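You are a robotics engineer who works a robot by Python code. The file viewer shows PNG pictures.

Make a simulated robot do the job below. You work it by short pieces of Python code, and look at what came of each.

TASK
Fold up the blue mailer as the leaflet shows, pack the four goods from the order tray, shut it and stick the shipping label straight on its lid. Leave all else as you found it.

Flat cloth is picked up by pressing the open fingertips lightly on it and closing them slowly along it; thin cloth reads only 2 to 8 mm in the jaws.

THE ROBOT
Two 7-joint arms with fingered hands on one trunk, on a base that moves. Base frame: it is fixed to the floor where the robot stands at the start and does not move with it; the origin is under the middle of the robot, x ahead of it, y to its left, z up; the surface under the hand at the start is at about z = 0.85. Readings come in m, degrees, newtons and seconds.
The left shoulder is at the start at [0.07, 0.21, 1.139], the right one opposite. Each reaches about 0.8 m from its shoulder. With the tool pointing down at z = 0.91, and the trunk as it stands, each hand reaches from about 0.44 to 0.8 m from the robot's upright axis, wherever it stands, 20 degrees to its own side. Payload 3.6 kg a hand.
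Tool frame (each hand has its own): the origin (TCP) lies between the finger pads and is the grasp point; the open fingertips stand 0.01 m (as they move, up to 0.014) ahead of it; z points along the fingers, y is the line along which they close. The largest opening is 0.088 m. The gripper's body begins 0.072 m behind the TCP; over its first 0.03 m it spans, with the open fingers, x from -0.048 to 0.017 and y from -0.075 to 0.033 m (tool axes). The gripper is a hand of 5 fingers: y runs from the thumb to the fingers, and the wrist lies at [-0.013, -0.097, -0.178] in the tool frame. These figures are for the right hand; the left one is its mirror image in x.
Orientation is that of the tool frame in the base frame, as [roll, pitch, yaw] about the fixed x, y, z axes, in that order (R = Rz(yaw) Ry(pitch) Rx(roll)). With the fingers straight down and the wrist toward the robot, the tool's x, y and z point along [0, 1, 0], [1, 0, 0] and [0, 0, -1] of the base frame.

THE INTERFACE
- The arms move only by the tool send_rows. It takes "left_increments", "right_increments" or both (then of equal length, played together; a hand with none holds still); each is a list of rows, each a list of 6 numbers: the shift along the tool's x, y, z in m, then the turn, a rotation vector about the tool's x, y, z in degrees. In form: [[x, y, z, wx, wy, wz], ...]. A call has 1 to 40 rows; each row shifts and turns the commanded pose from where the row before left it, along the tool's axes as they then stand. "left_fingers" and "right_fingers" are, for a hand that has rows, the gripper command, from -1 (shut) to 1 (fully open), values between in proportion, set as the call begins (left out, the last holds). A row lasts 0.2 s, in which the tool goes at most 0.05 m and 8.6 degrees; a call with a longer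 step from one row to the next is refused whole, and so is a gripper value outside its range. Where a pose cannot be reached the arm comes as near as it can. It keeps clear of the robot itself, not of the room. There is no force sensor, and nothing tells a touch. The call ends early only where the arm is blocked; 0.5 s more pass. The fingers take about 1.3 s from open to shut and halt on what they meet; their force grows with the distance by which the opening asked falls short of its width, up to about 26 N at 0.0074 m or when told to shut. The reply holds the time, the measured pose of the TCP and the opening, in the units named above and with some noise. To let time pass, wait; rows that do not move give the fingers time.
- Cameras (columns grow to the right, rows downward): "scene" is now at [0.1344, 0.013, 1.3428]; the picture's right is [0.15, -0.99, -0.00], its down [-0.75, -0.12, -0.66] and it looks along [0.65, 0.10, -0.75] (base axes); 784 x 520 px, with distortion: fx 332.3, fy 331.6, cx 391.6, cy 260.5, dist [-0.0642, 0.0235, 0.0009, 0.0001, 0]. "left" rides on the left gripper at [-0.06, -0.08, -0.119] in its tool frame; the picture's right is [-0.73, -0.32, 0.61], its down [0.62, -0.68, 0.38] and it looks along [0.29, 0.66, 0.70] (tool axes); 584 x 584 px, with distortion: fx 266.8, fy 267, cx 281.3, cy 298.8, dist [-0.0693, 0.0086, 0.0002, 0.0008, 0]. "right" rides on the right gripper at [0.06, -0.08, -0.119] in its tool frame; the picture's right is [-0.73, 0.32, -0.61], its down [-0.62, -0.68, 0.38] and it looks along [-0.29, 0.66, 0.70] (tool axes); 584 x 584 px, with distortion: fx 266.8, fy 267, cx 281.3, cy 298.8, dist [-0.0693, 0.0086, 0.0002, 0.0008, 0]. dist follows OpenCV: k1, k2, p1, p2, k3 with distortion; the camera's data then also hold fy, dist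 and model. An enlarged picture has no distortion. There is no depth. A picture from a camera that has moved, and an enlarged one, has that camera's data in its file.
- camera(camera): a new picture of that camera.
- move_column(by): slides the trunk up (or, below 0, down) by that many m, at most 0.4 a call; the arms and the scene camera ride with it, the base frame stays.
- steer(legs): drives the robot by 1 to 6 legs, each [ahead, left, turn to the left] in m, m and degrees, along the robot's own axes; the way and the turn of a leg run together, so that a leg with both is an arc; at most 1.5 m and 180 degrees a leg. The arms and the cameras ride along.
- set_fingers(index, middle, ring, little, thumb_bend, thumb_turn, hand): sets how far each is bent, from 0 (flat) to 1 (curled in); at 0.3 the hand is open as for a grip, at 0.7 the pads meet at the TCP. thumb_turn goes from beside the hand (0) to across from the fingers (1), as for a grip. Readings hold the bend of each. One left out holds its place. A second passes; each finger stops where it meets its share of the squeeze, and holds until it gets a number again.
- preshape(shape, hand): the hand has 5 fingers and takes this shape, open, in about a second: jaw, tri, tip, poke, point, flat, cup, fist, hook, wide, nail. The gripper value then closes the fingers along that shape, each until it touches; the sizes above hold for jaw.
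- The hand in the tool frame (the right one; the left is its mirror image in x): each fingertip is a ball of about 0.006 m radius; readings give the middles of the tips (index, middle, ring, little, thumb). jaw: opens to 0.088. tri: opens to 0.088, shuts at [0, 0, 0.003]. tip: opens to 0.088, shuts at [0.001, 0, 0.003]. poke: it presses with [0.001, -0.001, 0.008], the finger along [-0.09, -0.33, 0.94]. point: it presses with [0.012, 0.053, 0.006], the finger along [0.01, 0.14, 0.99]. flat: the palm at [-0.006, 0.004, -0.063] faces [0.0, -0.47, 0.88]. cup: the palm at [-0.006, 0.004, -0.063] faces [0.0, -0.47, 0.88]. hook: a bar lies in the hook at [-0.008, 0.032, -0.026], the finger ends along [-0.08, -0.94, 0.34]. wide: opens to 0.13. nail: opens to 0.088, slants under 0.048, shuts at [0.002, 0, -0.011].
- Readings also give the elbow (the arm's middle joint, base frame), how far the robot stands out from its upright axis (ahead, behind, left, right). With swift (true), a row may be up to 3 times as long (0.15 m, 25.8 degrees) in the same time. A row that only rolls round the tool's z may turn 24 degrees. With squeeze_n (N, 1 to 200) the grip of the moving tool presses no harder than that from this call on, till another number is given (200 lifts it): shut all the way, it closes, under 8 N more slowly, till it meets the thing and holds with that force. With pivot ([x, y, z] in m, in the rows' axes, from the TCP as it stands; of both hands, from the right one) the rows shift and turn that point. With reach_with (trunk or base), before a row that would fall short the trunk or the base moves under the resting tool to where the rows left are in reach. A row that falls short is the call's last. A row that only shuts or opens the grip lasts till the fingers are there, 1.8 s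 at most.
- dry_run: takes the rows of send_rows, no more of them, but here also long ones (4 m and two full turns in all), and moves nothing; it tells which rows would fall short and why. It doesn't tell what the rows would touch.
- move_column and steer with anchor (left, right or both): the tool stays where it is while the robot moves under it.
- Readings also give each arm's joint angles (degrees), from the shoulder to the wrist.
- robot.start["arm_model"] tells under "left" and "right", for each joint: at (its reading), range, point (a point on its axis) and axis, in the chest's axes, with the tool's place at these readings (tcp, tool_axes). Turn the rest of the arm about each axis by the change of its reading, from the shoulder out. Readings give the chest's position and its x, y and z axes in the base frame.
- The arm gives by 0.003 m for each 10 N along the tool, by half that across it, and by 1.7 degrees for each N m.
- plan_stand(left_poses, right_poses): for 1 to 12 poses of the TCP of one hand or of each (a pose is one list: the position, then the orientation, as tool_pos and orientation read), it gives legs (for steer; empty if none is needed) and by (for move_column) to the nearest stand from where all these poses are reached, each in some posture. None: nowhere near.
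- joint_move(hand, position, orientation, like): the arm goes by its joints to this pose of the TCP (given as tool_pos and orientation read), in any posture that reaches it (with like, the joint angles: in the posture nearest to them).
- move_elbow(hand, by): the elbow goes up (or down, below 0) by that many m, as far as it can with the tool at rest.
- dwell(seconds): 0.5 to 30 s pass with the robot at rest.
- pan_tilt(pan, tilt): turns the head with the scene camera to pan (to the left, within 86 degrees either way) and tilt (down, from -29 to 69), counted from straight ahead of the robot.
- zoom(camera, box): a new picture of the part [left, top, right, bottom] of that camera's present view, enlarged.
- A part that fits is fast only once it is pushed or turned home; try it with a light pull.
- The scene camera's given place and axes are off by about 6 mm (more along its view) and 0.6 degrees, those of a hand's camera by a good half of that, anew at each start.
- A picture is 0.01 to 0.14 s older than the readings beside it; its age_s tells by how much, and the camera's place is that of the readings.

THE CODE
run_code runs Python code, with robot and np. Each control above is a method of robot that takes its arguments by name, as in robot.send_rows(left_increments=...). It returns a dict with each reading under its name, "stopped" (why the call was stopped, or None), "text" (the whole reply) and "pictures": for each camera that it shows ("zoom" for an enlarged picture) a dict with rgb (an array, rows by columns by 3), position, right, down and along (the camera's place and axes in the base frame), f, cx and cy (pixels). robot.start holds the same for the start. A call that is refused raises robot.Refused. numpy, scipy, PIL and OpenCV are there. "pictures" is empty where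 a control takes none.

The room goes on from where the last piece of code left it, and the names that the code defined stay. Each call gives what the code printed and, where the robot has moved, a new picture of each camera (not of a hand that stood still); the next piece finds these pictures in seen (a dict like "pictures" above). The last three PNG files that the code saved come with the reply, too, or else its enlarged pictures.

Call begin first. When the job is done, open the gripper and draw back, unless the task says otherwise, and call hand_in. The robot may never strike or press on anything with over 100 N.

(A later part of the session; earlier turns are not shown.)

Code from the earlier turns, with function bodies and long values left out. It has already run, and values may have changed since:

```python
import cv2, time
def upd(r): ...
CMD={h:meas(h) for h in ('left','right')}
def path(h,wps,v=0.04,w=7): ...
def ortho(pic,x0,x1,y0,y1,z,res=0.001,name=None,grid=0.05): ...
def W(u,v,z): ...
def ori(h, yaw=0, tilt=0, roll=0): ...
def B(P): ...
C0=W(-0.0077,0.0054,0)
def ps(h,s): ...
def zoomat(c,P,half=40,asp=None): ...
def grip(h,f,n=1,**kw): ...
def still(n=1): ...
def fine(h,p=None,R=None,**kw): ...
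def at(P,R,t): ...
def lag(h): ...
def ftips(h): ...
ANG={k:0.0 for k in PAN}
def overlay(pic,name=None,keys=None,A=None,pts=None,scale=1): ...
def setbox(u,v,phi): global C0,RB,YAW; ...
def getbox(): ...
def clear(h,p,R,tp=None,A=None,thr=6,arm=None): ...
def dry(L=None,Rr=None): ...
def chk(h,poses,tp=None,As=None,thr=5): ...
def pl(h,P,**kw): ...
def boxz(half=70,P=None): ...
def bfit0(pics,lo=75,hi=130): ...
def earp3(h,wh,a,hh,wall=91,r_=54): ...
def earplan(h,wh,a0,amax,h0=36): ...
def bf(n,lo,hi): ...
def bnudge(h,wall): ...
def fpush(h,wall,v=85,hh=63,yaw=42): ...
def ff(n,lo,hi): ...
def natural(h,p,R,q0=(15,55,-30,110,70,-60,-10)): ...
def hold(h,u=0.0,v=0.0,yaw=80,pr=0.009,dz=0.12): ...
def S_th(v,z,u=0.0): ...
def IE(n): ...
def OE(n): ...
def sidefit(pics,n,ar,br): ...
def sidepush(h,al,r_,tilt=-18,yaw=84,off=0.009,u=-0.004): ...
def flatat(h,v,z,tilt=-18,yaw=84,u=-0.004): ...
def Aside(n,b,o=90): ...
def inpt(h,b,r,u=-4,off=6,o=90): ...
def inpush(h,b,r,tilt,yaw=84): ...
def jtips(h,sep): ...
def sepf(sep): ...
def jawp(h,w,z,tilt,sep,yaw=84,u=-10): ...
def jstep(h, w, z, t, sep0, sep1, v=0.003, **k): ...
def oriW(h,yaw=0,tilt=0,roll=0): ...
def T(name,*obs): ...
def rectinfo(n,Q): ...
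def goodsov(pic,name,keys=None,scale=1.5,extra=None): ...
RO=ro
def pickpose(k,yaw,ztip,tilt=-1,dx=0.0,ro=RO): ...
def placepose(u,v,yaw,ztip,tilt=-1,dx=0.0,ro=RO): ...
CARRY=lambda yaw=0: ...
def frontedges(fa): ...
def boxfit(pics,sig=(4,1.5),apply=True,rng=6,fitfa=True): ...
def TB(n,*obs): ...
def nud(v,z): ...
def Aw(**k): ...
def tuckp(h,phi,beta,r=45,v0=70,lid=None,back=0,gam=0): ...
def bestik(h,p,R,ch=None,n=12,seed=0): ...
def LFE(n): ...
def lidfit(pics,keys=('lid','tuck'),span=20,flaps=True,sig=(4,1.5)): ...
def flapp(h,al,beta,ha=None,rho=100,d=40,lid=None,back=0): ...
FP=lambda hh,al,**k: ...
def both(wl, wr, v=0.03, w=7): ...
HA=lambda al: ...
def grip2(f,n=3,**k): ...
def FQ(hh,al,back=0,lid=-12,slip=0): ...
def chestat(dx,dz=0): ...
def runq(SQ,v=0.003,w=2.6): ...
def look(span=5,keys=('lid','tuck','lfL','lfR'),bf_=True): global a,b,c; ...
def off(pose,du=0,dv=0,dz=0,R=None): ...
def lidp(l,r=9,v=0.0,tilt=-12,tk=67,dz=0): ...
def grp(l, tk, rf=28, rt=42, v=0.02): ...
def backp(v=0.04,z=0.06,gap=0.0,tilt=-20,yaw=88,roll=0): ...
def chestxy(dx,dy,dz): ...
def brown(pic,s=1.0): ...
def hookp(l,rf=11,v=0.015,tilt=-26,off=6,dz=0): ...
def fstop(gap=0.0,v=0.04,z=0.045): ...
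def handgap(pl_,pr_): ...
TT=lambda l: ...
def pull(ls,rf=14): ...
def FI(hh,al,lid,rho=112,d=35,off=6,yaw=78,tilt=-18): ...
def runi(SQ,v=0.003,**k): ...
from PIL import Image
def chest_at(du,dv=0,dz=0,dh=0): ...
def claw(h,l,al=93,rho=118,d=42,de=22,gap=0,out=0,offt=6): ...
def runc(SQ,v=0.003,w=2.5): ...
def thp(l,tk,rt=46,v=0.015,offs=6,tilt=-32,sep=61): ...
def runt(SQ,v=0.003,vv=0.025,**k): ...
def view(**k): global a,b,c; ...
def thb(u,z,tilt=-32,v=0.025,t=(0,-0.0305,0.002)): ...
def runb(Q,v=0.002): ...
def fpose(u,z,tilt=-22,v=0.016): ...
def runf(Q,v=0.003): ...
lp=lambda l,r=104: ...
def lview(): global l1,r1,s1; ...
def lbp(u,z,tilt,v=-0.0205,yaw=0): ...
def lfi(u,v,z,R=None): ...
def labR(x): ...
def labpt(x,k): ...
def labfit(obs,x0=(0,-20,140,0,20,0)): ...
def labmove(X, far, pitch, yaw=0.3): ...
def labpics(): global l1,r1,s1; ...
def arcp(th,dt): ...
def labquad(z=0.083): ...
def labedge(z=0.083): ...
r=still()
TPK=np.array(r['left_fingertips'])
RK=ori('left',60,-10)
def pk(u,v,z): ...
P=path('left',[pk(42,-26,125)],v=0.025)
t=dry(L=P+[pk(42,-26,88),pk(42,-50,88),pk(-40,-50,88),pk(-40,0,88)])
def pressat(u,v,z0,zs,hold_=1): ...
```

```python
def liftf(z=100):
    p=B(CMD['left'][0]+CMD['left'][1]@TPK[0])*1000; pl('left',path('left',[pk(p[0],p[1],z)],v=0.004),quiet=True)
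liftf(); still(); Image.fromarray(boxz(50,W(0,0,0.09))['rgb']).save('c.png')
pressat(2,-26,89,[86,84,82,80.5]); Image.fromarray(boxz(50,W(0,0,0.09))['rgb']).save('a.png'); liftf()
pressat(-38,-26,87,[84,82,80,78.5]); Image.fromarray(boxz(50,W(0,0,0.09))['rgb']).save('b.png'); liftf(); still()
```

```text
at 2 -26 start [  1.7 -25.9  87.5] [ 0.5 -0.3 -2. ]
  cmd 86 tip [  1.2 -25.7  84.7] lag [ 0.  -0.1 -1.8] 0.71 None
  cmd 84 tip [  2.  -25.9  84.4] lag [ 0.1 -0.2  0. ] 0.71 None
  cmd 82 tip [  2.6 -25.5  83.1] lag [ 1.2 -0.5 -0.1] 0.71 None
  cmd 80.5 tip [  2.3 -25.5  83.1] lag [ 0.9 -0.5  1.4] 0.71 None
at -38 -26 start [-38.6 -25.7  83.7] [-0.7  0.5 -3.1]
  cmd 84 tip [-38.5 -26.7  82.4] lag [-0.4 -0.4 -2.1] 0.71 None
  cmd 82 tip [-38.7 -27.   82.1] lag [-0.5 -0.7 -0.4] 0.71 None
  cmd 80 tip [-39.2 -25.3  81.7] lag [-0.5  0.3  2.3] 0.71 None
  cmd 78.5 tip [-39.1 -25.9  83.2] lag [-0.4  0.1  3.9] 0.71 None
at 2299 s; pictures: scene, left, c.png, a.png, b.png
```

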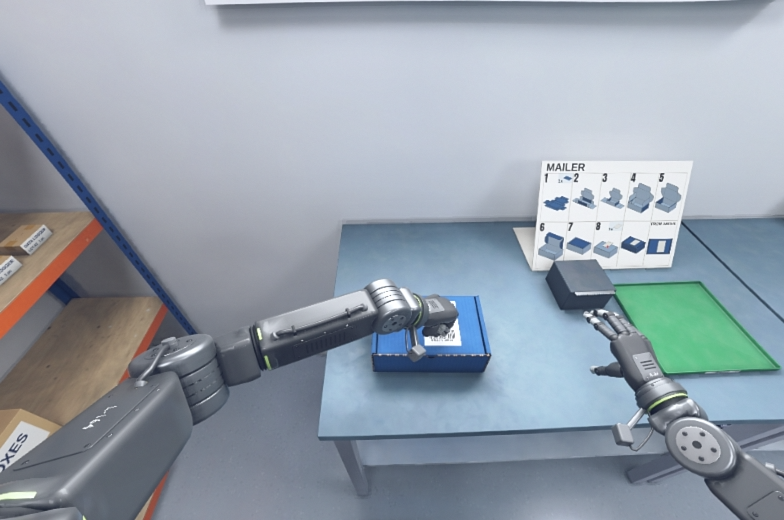

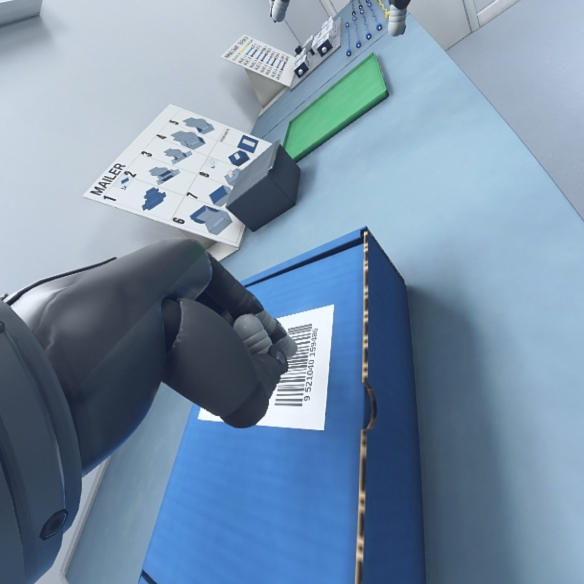

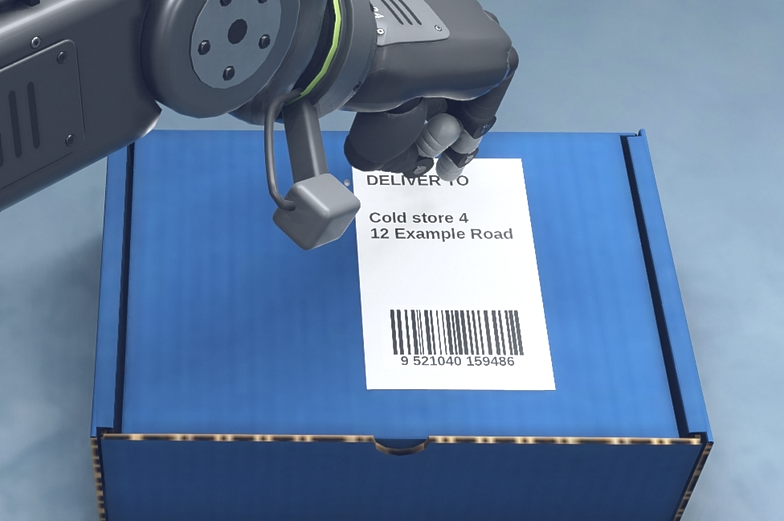

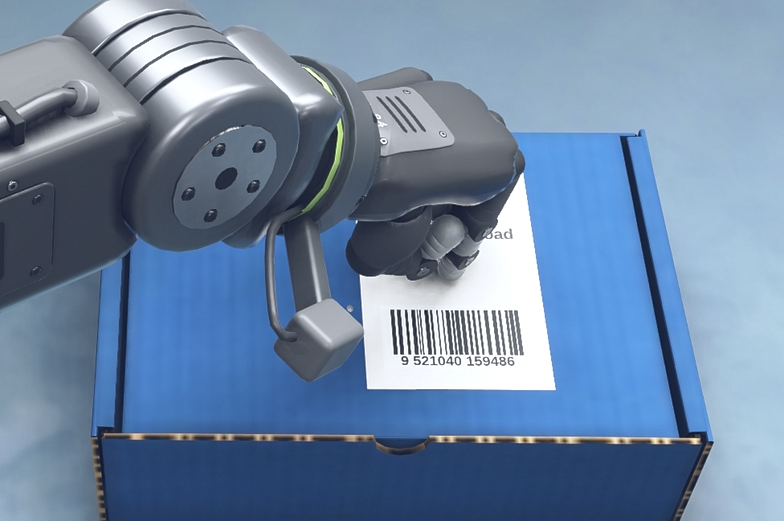

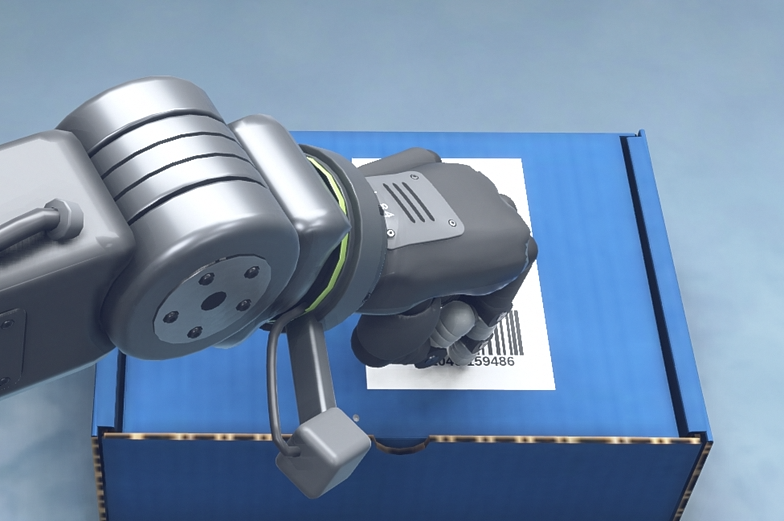

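```python
zc=lambda u: 86.0-(42-u)*0.047
for u,v in ((-44,1),(2,1),(47,1),(47,-53),(2,-53),(-44,-53)):
    pl('left',path('left',[(*pk(u,v,98),0.012),(*pk(u,v,zc(u)+3),0.004),(*pk(u,v,zc(u)-2.5),0.0015)]),quiet=True); r=still(2)
    print(u,v,ftips('left')[0],np.round(lag('left'),1),r['stopped']); liftf(98)
pl('left',path('left',[pk(-44,-53,150),pk(-60,120,200),(pk(-120,260,220))],v=0.03),quiet=True); still()
labedge(0.081); s1=boxz(55,W(0,0,0.06)); Image.fromarray(s1['rgb']).save('a.png')
```

```text
-44 1 [-42.8   0.6  83.5] [ 1.6 -0.3  2.9] None
2 1 [ 2.  -0.7 84.8] [ 0.2 -1.3  1.8] None
47 1 [47.6  1.  85.5] [ 0.7 -1.4  1.1] None
47 -53 [ 45.6 -51.1  84.5] [-0.2  0.3 -0. ] None
2 -53 [  1.6 -53.   83.6] [ 0.7 -1.3  1.4] None
-44 -53 [-44.7 -52.5  81.1] [ 0.5 -0.8  1.2] None
far edge yaw 0.49 centre u 59.7 v -25.9
at 2335 s; pictures: scene, left, a.png
```

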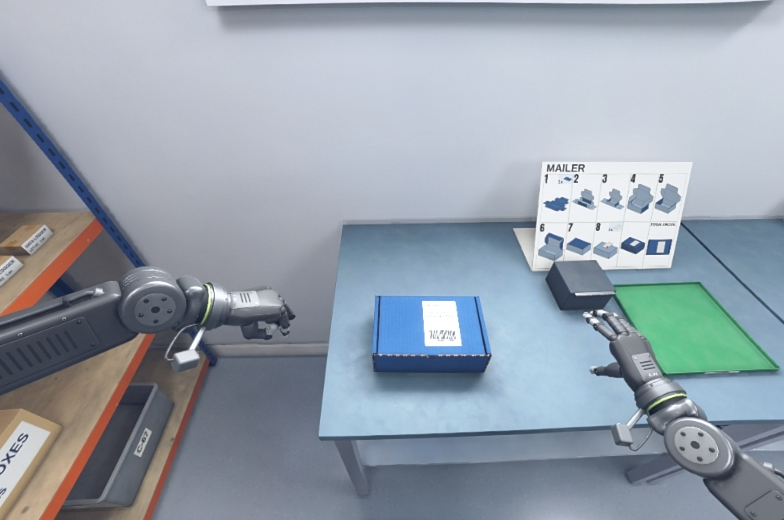

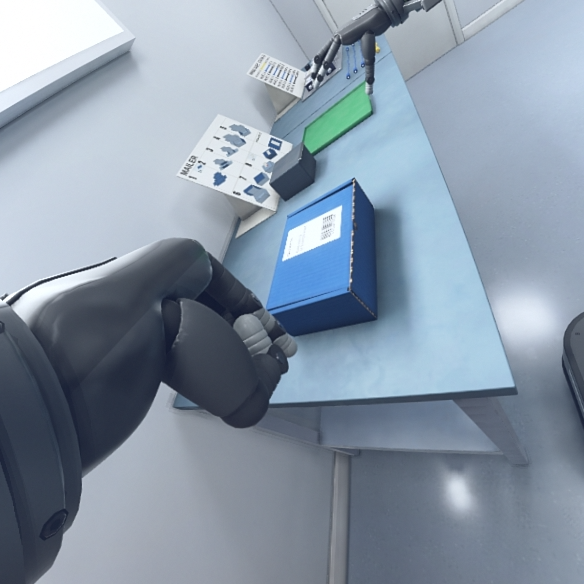

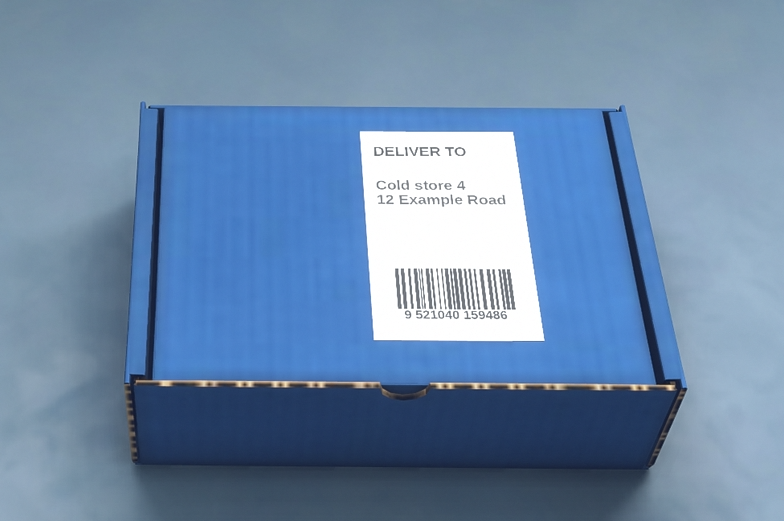

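```python
ANG.update(lid=92.7,tuck=88); boxfit([boxz(50,W(-0.05,0,0.04))],fitfa=False,rng=3)
grip('right',-0.6,4); r=still(); TJ=np.array(r['right_fingertips']); print(TJ)
RPu=ori('right',0,-52,RO)
def pu(u,z=0.052,v=0.0): return (at(W(u,v,z),RPu,TJ[1]),RPu)
print(clear('right',*pu(-0.0855),TJ,thr=14))
P=path('right',[pu(-0.125,0.15),pu(-0.115),(*pu(-0.092),0.006)],v=0.02); print(chk('right',P,tp=TJ)); t=dry(Rr=P+[pu(-0.02)])
```

```text
du,dv,dphi,front [-0.05  0.08  0.13 90.24] score 50.4
(np.float64(-0.0792), np.float64(0.0242), np.float64(0.36))
[[ 0.005   0.015   0.0033]
 [-0.0088  0.0142  0.0022]
 [-0.0228  0.0146 -0.0006]
 [-0.0357  0.0164 -0.0103]
 [ 0.     -0.0168  0.0032]]
{'index-front': 0.0, 'ring-front': 1.4, 'middle-front': 0.4, 'little-front': 7.1, 'middle-lid': 11.5, 'index-tuck': 4.7, 'ring-tuck': 6.1, 'middle-tuck': 5.1, 'little-tuck': 11.6}
{}
every row is in reach
right fingertips at the last pose, as now bent (base frame): [[0.439, 0.228, 0.904], [0.441, 0.214, 0.903], [0.441, 0.2, 0.905], [0.437, 0.186, 0.911], [0.421, 0.222, 0.88]]
at 2337 s; pictures: scene, right, 2496_zoom.png
```

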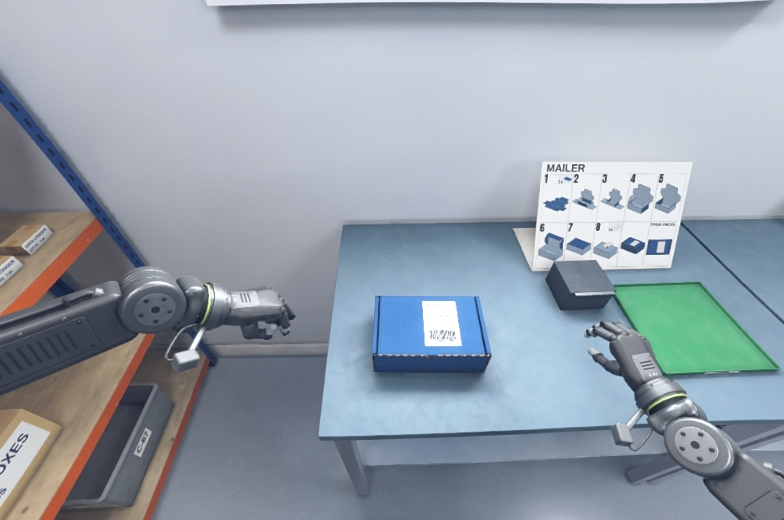

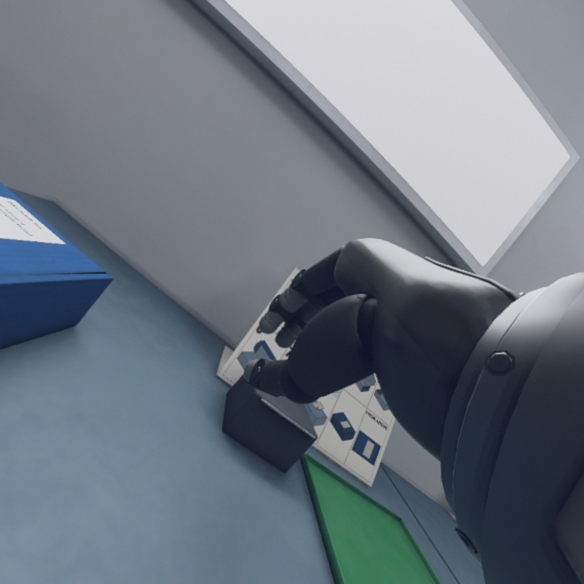

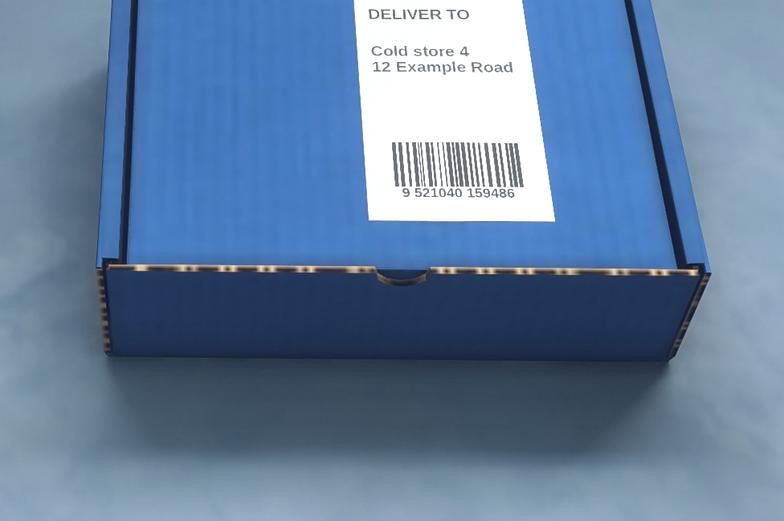

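```python
P=path('right',[pu(-0.125,0.15),pu(-0.115,0.056),(*pu(-0.092,0.056),0.006),(*pu(-0.055,0.056),0.003)],v=0.02)
r=pl('right',P,quiet=True); r2=still(); print(r['stopped'],np.round(lag('right'),1),r2['right_elbow'])
u0,v0,ph=getbox(); setbox(u0+0.0305,v0,ph); boxfit([boxz(50,W(-0.05,0,0.04))],fitfa=False,rng=6); overlay(boxz(70,W(0,0,0.05)),'a.png',keys=['lid','front','outL','outR'])
```

```text
None [ 2.4 -0.7  1.4] [0.006, -0.0242, 1.0326]
du,dv,dphi,front [ 0.7  -0.58  0.05 90.21] score 45.1
(np.float64(-0.048), np.float64(0.0236), np.float64(0.41))
at 2347 s; pictures: scene, right, a.png
```

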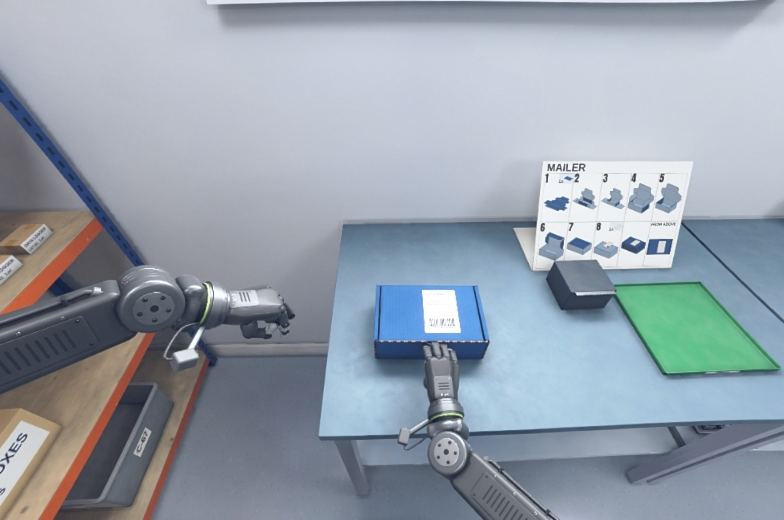

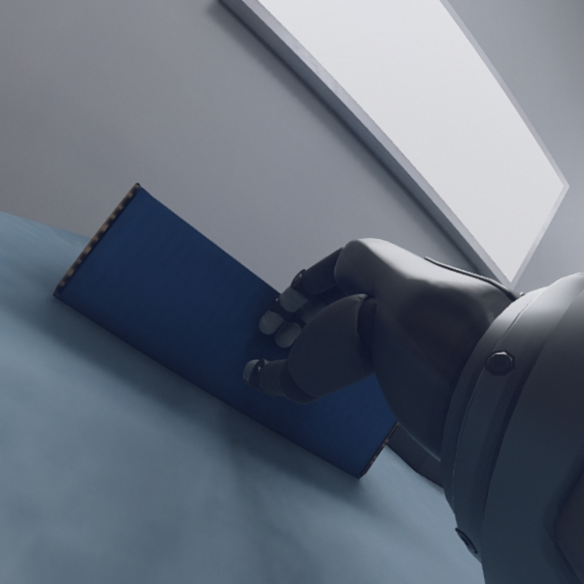

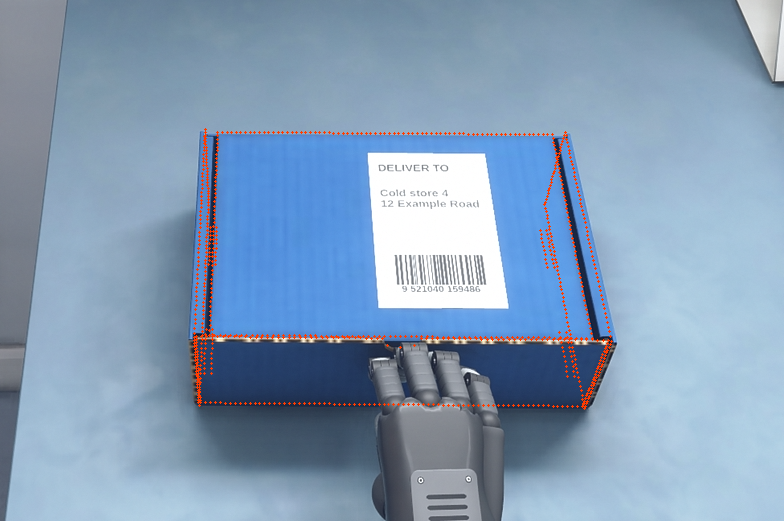

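```python
P=path('right',[(*pu(-0.046,0.056,-0.003),0.003),(*pu(-0.075,0.06,-0.003),0.008),pu(-0.10,0.16,-0.02),(W(-0.15,-0.26,0.2),ori('right',10,-45))],v=0.025)
print(chk('right',P[-12:],tp=TJ)); t=dry(Rr=P)
if 'every row' in t:
    r=pl('right',P,quiet=True); print(r['stopped']); grip('right',1,5); ps('left','jaw'); grip('left',1,4)
    u0,v0,ph=getbox(); setbox(u0+0.0395,v0,ph); boxfit([boxz(50,W(-0.05,0,0.04))],fitfa=False,rng=6)
    p0=boxz(50,W(0,0,0.06)); r=upd(robot.dwell(seconds=25)); p1=boxz(50,W(0,0,0.06)); print('change',np.abs(cv2.GaussianBlur(p0['rgb'],(0,0),2).astype(int)-cv2.GaussianBlur(p1['rgb'],(0,0),2)).max())
    Image.fromarray(p1['rgb']).save('a.png'); ortho(p1,C0[0]-0.1,C0[0]+0.1,C0[1]-0.14,C0[1]+0.14,0.85+0.078,res=0.0004,name='b.png',grid=0)
    Image.fromarray(robot.start['pictures']['scene']['rgb'] if 'pictures' in robot.start else robot.start['scene']['rgb']).save('c.png')
    print(r['left_opening'],r['right_opening'],ftips('left')[0],ftips('right')[0])
```

```text
{}
every row is in reach
right fingertips at the last pose, as now bent (base frame): [[0.377, -0.048, 1.059], [0.382, -0.061, 1.059], [0.383, -0.075, 1.061], [0.381, -0.09, 1.07], [0.358, -0.059, 1.037]]
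None
du,dv,dphi,front [-1.47 -1.11  1.34 90.22] score 50.4
(np.float64(-0.01), np.float64(0.0225), np.float64(1.75))
change 2
0.087 0.0836 [-161.7  225.1  224. ] [-158.7 -245.2  234.7]
at 2388 s; pictures: scene, right, left, a.png, b.png, c.png
```

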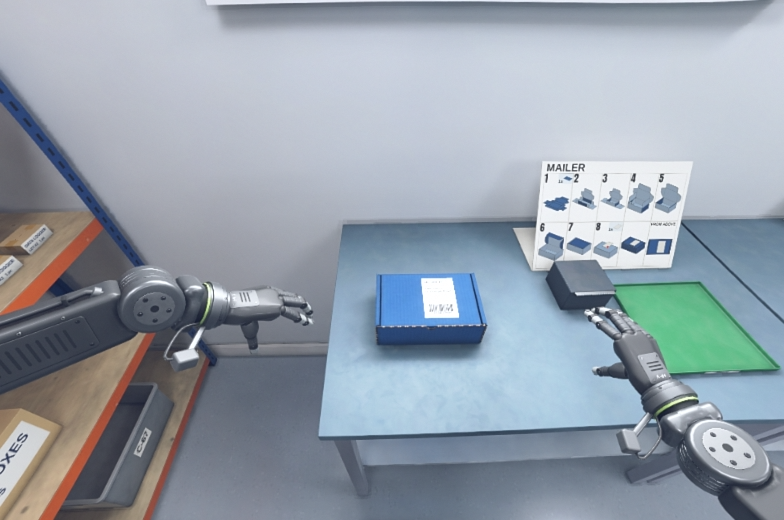

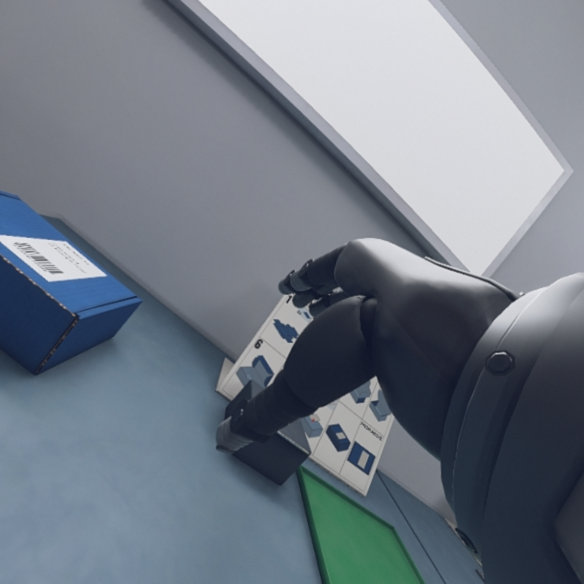

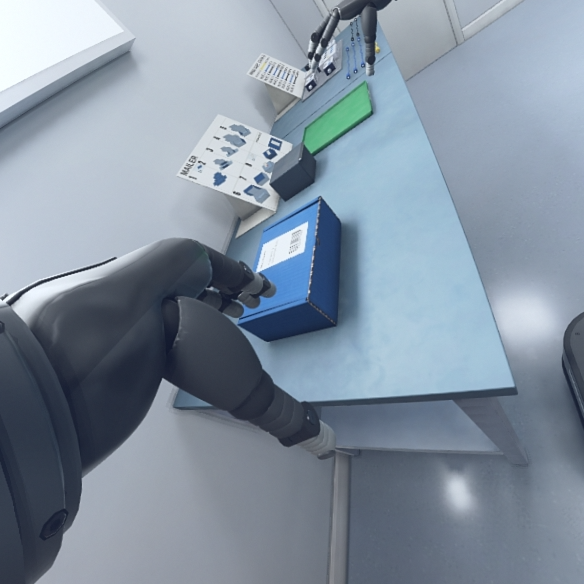

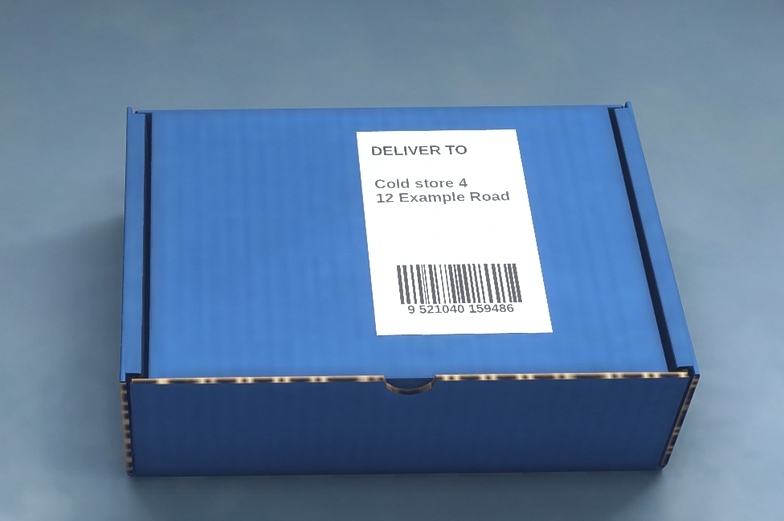

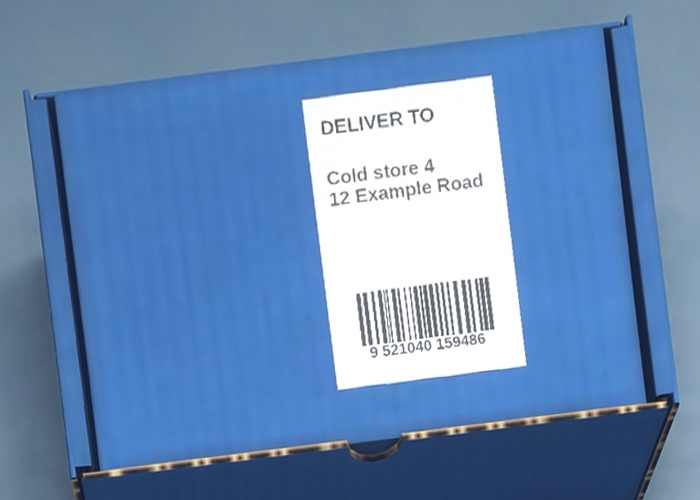

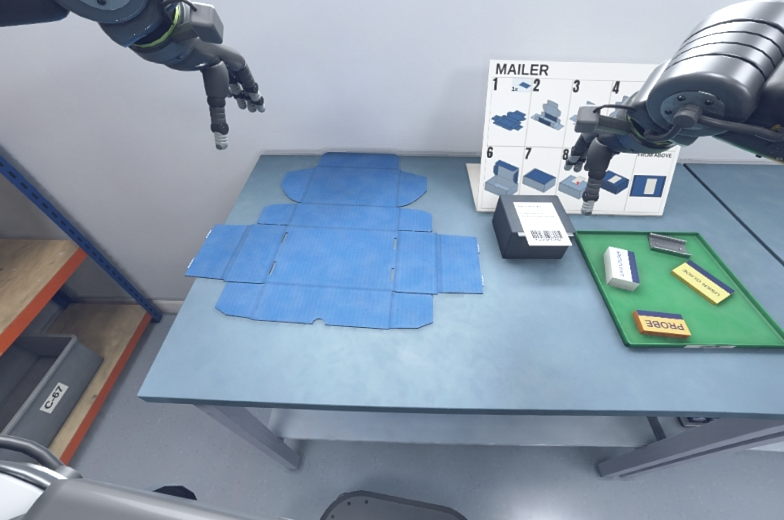

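Request:
hand_in()

```text
Handed in.
```

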